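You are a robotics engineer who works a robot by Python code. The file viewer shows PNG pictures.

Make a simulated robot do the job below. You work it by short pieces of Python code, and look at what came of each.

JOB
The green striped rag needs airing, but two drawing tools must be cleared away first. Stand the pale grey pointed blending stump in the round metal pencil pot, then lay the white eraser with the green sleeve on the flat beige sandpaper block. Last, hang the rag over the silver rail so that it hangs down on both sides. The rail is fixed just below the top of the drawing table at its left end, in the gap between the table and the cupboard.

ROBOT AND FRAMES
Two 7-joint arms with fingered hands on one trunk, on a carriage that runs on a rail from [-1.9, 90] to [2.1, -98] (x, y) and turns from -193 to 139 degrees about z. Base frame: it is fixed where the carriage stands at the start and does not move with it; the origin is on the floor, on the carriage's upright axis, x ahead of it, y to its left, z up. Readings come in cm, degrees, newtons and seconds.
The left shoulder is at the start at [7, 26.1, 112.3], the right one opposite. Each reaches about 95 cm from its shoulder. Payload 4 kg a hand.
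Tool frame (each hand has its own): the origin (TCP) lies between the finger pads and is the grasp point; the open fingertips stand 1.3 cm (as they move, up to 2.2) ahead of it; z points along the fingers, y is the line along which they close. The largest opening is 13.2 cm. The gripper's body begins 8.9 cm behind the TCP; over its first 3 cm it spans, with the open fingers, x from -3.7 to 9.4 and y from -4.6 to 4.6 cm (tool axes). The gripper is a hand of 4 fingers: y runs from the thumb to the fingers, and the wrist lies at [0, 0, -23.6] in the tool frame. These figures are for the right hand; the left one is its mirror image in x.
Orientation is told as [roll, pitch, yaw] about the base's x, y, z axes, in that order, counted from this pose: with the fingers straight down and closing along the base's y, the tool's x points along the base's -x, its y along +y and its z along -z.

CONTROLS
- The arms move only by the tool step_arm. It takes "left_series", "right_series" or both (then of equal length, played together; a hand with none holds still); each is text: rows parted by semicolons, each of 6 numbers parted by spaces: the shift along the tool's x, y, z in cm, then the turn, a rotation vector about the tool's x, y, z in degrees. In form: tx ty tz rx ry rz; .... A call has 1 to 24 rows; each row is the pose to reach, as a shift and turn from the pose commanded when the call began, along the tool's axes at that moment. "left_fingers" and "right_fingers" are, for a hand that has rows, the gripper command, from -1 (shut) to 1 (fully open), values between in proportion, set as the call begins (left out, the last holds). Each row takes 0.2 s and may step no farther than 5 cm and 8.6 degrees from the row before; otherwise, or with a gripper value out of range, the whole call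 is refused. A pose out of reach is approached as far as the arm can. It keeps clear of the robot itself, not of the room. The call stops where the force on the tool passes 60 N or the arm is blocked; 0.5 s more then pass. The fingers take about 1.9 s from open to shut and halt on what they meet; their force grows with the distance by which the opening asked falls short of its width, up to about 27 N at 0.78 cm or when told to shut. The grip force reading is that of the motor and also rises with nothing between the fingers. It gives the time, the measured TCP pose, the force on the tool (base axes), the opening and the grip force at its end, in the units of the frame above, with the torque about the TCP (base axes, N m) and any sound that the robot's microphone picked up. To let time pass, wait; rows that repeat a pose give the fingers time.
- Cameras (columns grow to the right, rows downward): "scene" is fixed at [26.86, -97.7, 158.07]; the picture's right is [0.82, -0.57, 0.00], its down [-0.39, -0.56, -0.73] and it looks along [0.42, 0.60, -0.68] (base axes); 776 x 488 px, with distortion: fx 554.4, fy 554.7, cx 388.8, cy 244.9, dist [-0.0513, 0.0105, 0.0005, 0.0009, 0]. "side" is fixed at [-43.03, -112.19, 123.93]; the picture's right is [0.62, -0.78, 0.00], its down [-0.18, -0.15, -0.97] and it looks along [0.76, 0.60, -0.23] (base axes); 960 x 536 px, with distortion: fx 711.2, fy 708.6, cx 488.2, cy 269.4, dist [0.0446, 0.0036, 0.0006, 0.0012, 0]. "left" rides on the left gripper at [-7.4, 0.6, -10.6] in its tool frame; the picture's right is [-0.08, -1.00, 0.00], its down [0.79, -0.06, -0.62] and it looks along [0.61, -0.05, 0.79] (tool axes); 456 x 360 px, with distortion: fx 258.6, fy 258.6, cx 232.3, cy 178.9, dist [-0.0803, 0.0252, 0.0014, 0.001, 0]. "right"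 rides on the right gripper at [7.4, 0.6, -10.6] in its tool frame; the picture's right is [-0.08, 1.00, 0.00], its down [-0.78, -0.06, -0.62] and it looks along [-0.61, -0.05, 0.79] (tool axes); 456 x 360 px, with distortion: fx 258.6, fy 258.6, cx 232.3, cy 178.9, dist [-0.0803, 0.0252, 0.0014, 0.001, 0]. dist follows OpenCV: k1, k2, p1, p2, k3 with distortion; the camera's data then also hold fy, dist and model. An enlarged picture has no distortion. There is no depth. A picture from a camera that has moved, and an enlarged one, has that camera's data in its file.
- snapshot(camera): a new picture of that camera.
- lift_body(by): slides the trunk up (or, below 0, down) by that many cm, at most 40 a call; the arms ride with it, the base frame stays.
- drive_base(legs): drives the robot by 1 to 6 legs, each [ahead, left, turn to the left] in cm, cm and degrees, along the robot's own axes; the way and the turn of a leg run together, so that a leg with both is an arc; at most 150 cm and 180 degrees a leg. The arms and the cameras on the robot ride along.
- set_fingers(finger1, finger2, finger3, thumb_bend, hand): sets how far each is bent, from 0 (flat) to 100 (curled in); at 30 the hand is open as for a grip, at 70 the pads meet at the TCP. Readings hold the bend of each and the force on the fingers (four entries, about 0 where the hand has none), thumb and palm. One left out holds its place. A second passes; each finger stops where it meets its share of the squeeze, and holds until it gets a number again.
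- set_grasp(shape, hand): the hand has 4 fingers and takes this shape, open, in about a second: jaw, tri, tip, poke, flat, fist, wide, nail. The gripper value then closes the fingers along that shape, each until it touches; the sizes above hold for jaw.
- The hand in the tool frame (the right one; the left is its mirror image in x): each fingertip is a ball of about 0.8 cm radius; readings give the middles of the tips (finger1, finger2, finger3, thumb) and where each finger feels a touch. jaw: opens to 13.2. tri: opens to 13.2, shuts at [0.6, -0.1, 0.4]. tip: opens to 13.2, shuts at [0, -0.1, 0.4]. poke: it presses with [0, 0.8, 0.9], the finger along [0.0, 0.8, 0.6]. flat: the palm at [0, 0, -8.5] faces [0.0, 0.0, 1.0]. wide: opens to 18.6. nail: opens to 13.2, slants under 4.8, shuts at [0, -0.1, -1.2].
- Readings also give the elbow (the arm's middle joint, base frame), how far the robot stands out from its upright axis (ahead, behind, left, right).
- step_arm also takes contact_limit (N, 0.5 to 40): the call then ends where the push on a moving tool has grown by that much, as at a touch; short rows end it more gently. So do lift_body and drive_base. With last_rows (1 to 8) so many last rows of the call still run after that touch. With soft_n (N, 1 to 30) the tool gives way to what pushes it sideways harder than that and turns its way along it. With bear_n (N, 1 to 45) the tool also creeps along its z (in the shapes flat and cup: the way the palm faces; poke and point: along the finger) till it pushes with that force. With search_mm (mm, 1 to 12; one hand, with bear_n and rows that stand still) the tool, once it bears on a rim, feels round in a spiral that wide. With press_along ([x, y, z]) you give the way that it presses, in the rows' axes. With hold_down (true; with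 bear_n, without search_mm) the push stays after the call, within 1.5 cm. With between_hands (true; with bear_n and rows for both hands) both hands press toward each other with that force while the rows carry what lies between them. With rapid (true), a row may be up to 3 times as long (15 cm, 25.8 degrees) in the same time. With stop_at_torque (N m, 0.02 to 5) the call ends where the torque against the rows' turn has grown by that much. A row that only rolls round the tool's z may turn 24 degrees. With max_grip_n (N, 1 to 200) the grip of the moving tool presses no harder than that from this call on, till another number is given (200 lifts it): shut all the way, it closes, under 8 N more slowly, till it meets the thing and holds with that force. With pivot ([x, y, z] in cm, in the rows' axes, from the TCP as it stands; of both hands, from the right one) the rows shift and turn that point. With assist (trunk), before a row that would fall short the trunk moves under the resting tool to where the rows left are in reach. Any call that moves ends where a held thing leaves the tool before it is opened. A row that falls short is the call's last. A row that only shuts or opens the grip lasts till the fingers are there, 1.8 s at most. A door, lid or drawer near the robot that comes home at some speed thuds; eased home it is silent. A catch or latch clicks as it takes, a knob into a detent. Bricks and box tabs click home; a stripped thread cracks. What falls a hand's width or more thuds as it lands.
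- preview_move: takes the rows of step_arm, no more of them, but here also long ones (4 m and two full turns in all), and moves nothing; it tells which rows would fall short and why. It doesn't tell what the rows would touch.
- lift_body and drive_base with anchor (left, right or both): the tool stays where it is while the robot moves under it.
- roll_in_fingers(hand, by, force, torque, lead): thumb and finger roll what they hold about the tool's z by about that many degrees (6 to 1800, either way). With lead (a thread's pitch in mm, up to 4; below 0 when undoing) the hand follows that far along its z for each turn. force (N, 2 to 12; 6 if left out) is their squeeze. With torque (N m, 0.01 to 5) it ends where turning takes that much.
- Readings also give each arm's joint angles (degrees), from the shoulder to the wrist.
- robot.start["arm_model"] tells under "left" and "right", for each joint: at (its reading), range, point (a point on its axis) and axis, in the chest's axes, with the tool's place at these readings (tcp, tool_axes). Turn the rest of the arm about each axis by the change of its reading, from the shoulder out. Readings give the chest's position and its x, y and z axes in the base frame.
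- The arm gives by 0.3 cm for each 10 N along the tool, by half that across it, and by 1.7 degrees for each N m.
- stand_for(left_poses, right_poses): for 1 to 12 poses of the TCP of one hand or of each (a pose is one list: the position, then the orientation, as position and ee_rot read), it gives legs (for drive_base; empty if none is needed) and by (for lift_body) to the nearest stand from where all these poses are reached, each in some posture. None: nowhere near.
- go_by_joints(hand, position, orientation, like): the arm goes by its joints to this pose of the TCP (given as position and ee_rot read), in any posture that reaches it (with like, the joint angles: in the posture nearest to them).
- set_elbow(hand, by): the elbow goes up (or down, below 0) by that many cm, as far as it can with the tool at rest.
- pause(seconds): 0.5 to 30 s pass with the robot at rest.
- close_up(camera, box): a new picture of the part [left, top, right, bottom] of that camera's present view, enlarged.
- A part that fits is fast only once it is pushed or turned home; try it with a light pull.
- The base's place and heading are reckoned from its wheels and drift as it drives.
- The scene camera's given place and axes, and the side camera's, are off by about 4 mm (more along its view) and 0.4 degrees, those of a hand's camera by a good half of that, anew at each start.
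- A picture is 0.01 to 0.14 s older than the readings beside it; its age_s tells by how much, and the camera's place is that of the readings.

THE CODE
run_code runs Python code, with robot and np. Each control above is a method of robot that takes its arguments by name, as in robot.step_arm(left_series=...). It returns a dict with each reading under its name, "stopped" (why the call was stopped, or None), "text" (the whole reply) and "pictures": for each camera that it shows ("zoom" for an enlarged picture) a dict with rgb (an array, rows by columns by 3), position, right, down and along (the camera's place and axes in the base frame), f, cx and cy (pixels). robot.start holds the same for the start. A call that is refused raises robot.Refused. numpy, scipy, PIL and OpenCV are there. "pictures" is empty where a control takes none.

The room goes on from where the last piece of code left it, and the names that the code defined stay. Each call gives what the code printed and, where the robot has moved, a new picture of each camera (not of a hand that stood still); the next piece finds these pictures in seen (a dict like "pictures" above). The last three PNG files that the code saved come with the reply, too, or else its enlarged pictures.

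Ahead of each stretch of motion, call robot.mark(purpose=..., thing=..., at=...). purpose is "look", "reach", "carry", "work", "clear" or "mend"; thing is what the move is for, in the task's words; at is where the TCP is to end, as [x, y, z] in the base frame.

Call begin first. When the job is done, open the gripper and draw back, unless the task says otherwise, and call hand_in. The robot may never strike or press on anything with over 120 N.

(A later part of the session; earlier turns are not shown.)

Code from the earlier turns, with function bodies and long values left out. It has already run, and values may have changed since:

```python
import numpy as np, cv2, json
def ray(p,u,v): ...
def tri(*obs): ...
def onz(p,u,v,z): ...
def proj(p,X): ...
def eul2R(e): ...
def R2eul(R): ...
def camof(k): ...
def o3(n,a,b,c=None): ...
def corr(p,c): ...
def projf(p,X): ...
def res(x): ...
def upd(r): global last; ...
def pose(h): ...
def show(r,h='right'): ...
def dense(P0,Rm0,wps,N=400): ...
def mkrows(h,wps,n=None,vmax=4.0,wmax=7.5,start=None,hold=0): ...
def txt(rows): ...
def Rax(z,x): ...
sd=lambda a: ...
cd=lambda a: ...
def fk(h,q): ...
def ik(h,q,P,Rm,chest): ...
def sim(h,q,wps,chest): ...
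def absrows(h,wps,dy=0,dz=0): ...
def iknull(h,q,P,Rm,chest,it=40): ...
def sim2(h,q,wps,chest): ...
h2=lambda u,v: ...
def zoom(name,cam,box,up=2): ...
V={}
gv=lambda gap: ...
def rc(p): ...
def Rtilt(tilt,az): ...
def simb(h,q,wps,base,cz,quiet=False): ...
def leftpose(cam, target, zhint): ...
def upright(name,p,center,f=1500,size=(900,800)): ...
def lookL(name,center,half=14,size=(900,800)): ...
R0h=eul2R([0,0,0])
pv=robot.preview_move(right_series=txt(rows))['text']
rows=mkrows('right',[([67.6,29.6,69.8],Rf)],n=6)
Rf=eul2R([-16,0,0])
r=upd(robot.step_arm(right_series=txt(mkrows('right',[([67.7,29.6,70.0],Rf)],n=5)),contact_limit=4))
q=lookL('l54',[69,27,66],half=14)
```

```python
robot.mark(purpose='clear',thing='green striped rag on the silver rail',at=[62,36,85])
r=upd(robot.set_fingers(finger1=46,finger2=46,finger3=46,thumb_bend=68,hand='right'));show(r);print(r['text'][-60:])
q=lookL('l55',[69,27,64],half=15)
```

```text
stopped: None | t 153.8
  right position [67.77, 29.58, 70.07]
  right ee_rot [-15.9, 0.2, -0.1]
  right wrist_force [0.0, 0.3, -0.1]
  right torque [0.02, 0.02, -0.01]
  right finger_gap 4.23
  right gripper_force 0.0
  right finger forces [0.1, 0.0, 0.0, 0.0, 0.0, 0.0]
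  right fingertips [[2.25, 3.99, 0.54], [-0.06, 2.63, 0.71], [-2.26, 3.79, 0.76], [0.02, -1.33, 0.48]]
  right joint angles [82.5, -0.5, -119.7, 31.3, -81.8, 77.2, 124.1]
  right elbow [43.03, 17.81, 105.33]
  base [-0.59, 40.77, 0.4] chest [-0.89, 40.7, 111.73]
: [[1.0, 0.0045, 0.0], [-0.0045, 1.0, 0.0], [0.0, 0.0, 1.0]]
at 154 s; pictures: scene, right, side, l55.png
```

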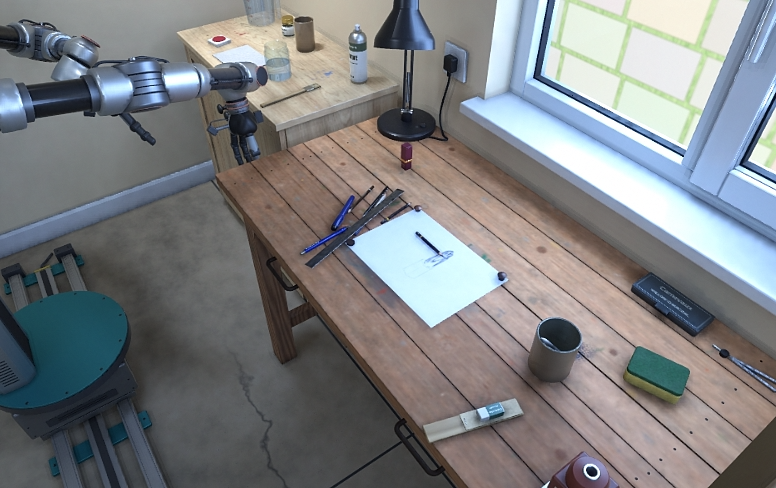

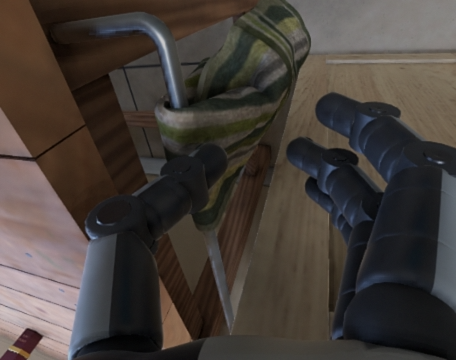

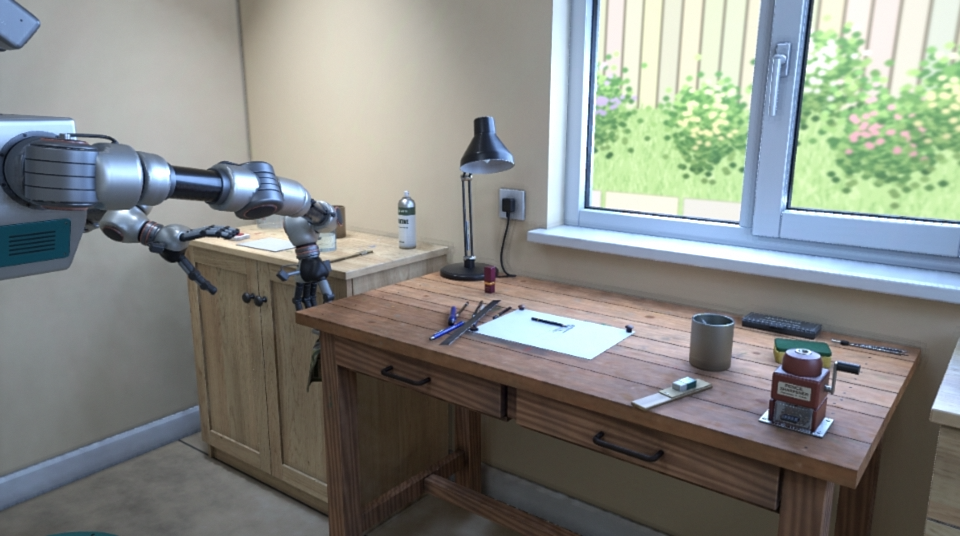

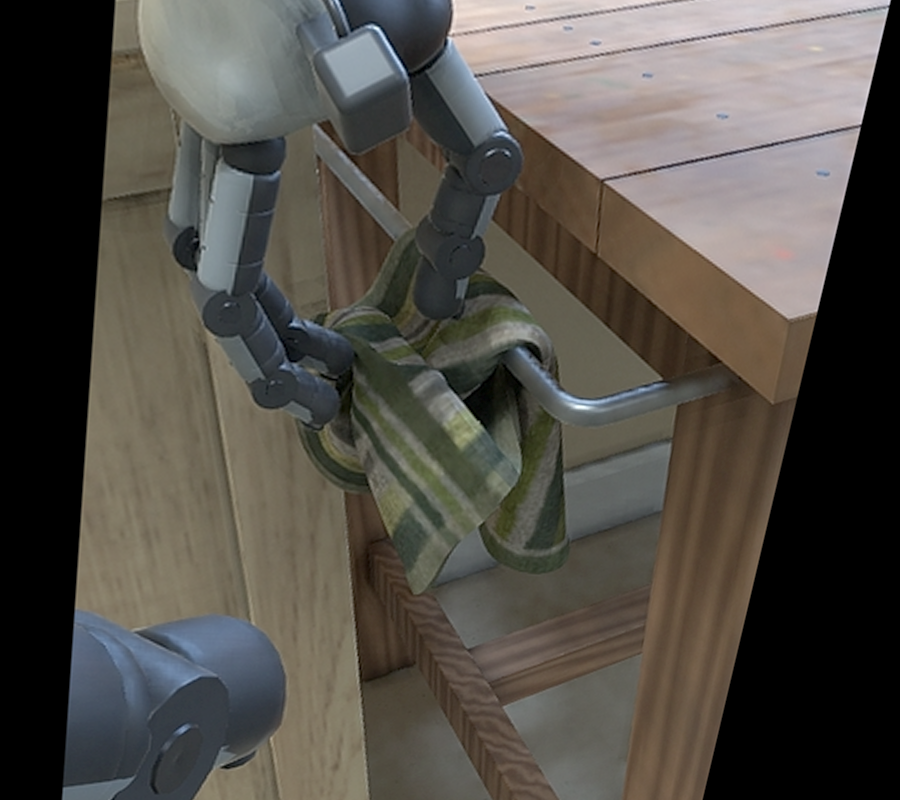

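```python
q=lookL('l56',[69,27,62],half=16)
rows=mkrows('right',[([67.3,31.5,75],eul2R([-12,0,0])),([67,31.5,82],eul2R([-5,0,0]))],n=6)
r=upd(robot.step_arm(right_series=txt(rows)));show(r)
r=upd(robot.step_arm(right_series=txt(mkrows('right',[([66,28,93],R0h)],n=7)),right_fingers=1));show(r);print(r['text'][-60:])
q=lookL('l57',[69,26,61],half=16)
pr=zoom('r57','right',[150,0,330,150])
```

```text
stopped: None | t 159.3
  right position [67.03, 31.49, 82.01]
  right ee_rot [-5.1, -0.1, 0.3]
  right wrist_force [0.1, 0.8, -0.9]
  right torque [0.01, 0.0, -0.01]
  right finger_gap 4.93
  right gripper_force 0.0
  right finger forces [0.0, 0.0, 0.1, 0.1, 0.0, 0.1]
  right fingertips [[2.28, 4.67, 0.48], [-0.01, 4.85, 0.58], [-2.32, 4.83, 0.47], [0.02, -1.33, 0.48]]
  right joint angles [94.0, 9.6, -113.4, 49.8, -76.1, 78.5, 128.2]
  right elbow [43.22, 11.12, 113.02]
  base [-0.59, 40.78, 0.4] chest [-0.77, 40.59, 112.1]
stopped: None | t 161.0
  right position [65.85, 27.78, 92.92]
  right ee_rot [-0.2, -0.2, -0.3]
  right wrist_force [-0.2, 0.2, -0.1]
  right torque [0.02, 0.01, 0.01]
  right finger_gap 13.11
  right gripper_force 0.1
  right finger forces [0.0, 0.1, 0.0, 0.0, 0.0, 0.0]
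  right fingertips [[2.38, 7.47, 0.59], [0.04, 7.43, 0.4], [-2.31, 7.49, 0.44], [0.0, -7.57, 0.35]]
  right joint angles [102.9, 19.5, -108.8, 59.4, -72.4, 84.2, 127.5]
  right elbow [41.57, 5.14, 118.96]
  base [-0.59, 40.77, 0.4] chest [-0.81, 40.57, 112.1]
5, 0.0002], [-0.0045, 1.0, 0.0001], [-0.0002, -0.0001, 1.0]]
at 161 s; pictures: scene, right, side, l56.png, l57.png, r57.png
```

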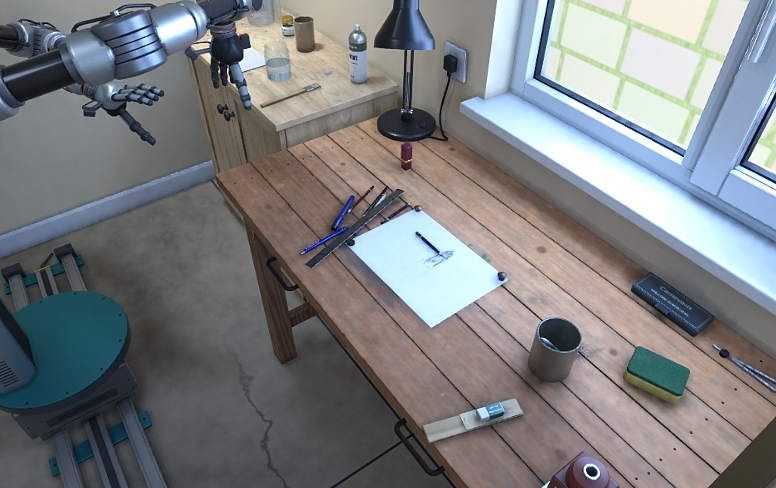

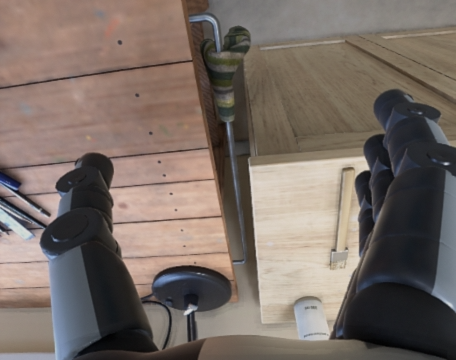

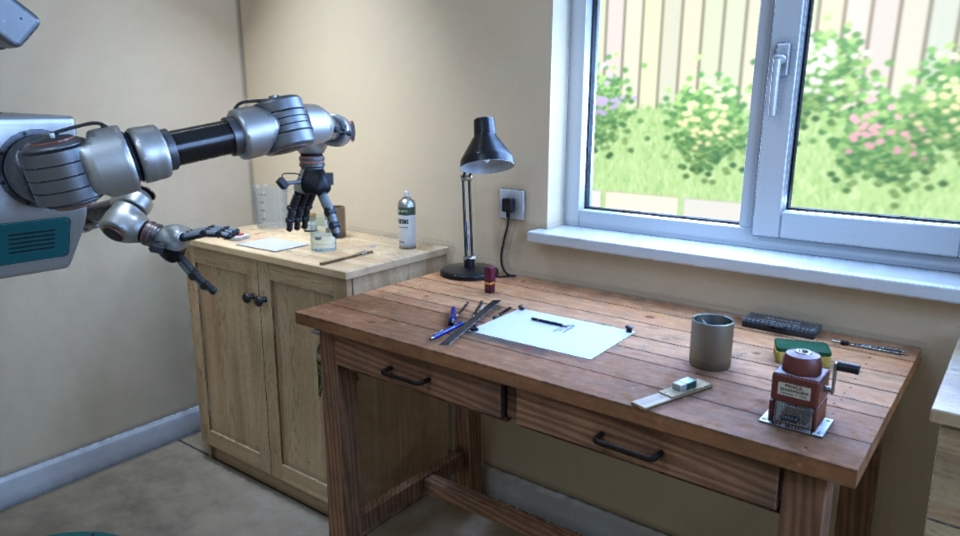

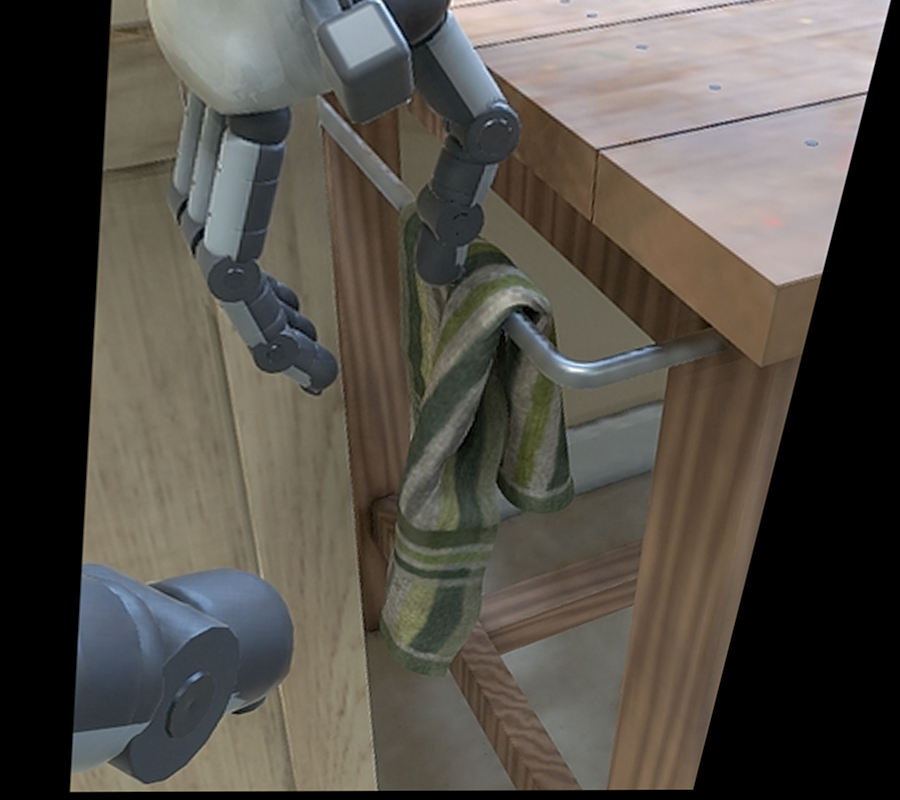

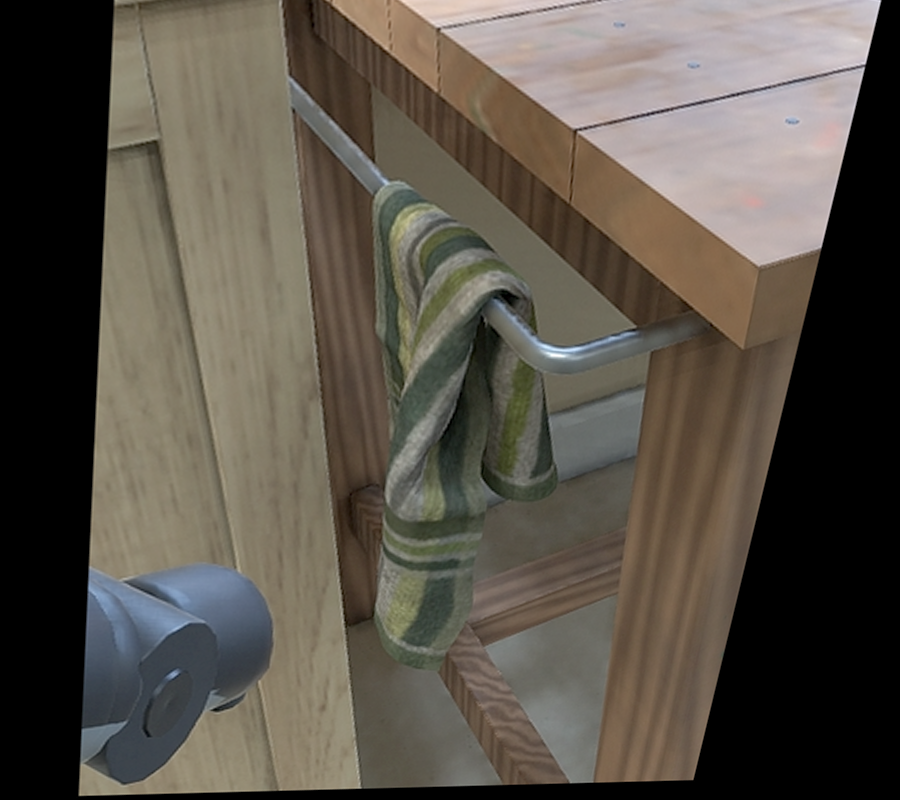

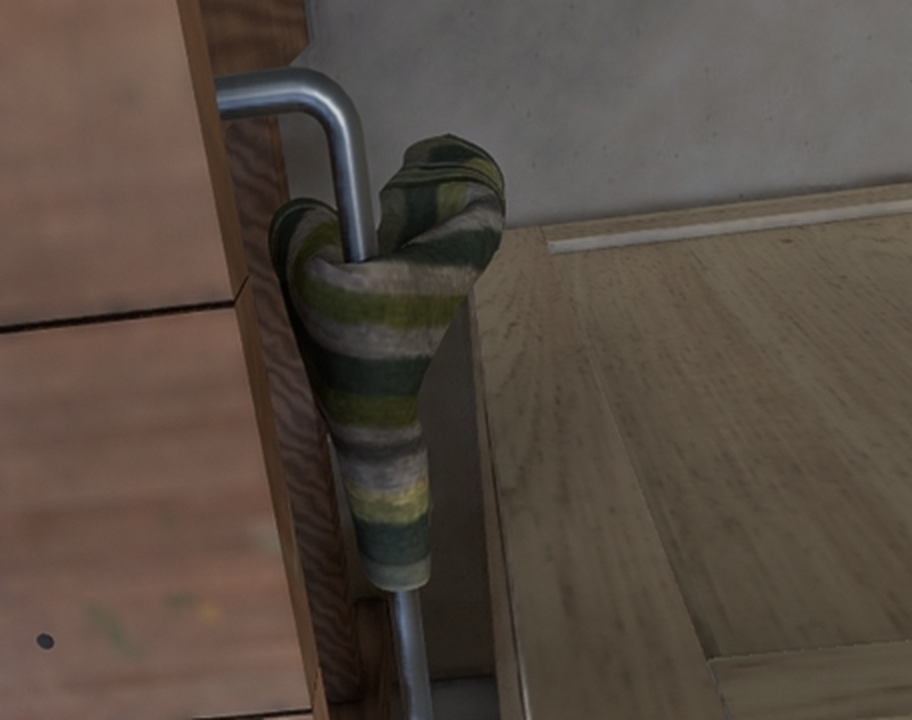

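```python
a=V['l57']
for n,u,v,ys in[('inner hem',525,500,(23,24,25)),('outer hem',425,668,(26.5,28,29.5))]:
    o,d=ray(a,u,v);print(n,[(o+d*(y-o[1])/d[1]).round(1) for y in ys])
r=upd(robot.pause(seconds=6));print(r['text'][-50:])
b=lookL('l58',[69,26,61],half=16)
g=lambda im:cv2.cvtColor(im,cv2.COLOR_RGB2GRAY).astype(np.float32)
for n,(x0,y0,x1,y1) in{'inner':(490,430,560,510),'outer':(380,500,480,670),'rail':(520,320,680,380)}.items():
    m=cv2.matchTemplate(g(b['rgb'])[y0-30:y1+30,x0-30:x1+30],g(a['rgb'])[y0:y1,x0:x1],cv2.TM_CCOEFF_NORMED);print(n,'shift px',np.array(cv2.minMaxLoc(m)[3])-30,round(float(m.max()),2))
p=zoom('c59','scene',[410,300,700,460])
p=zoom('s59','side',[615,300,815,420])
```

```text
inner hem [array([67.1, 23. , 55.4]), array([65.4, 24. , 57.3]), array([63.6, 25. , 59.2])]
outer hem [array([71.4, 26.5, 39.7]), array([67.7, 28. , 44.8]), array([64.1, 29.5, 50. ])]
.0045, 0.0], [-0.0045, 1.0, 0.0], [0.0, 0.0, 1.0]]
inner shift px [0 0] 0.99
outer shift px [0 0] 1.0
rail shift px [0 0] 0.99
at 167 s; pictures: scene, side, l58.png, c59.png, s59.png
```

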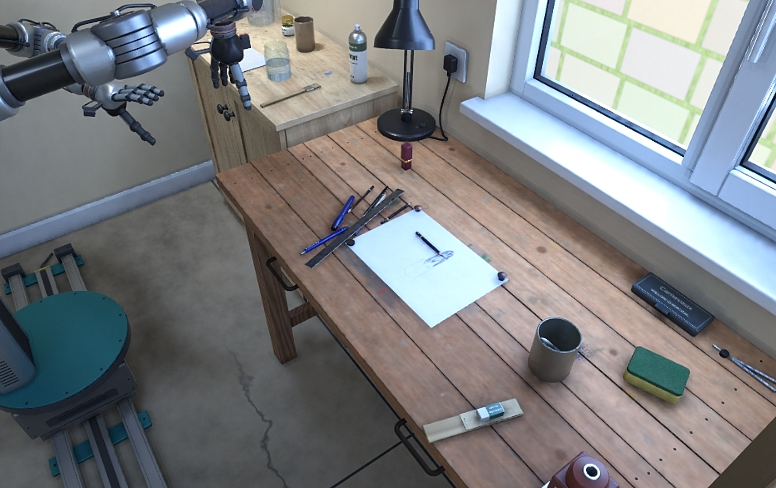

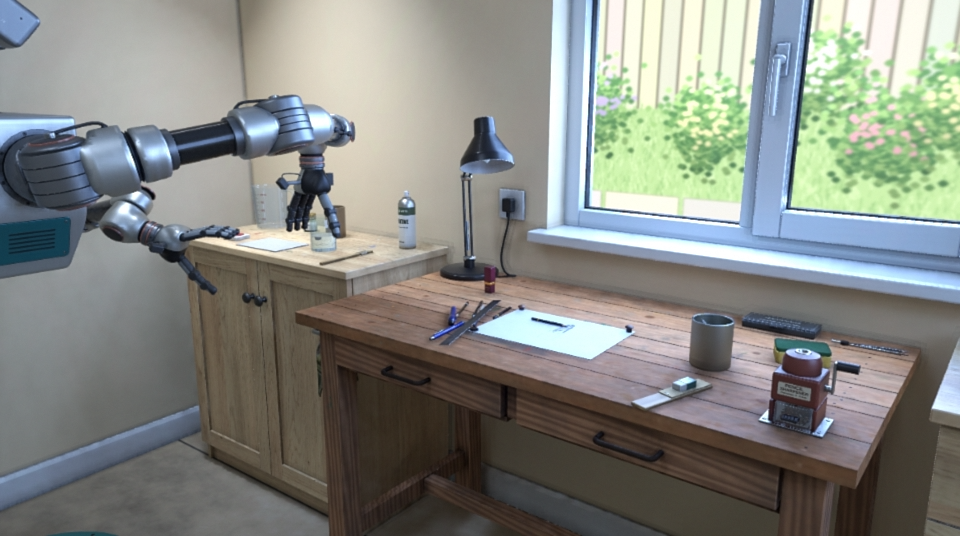

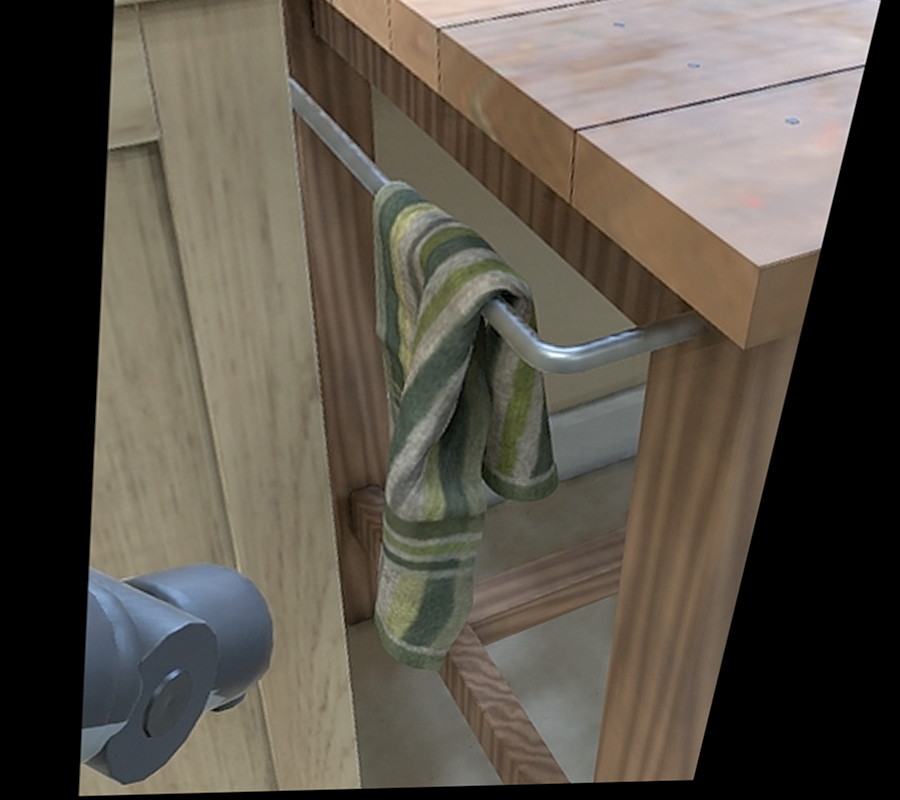

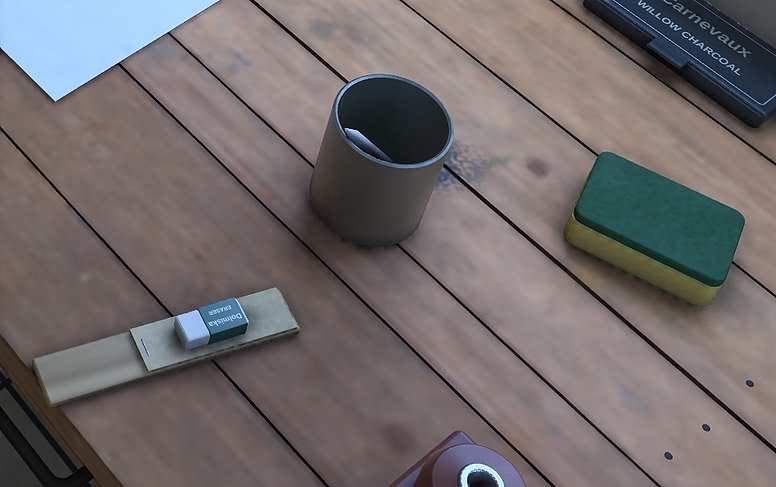

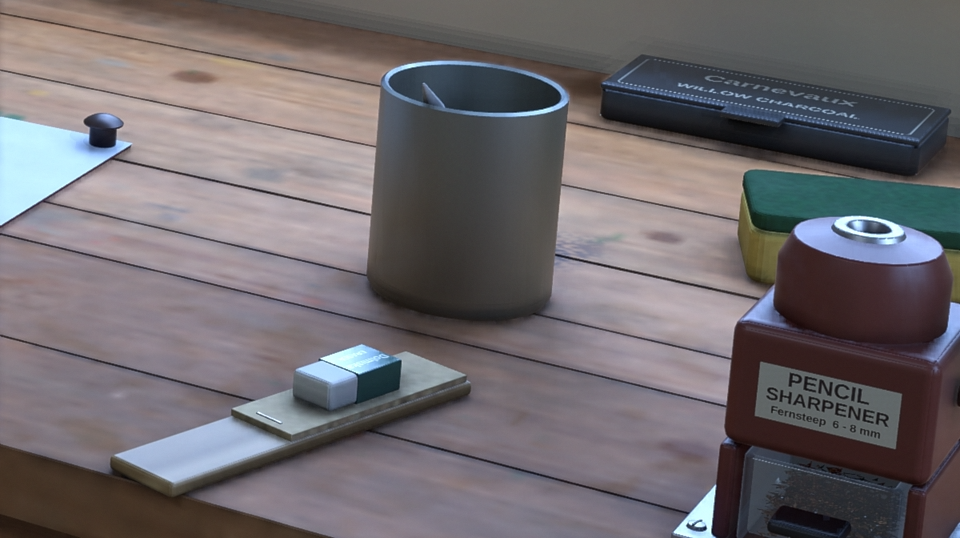

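Request:
hand_in()

```text
Handed in.
```

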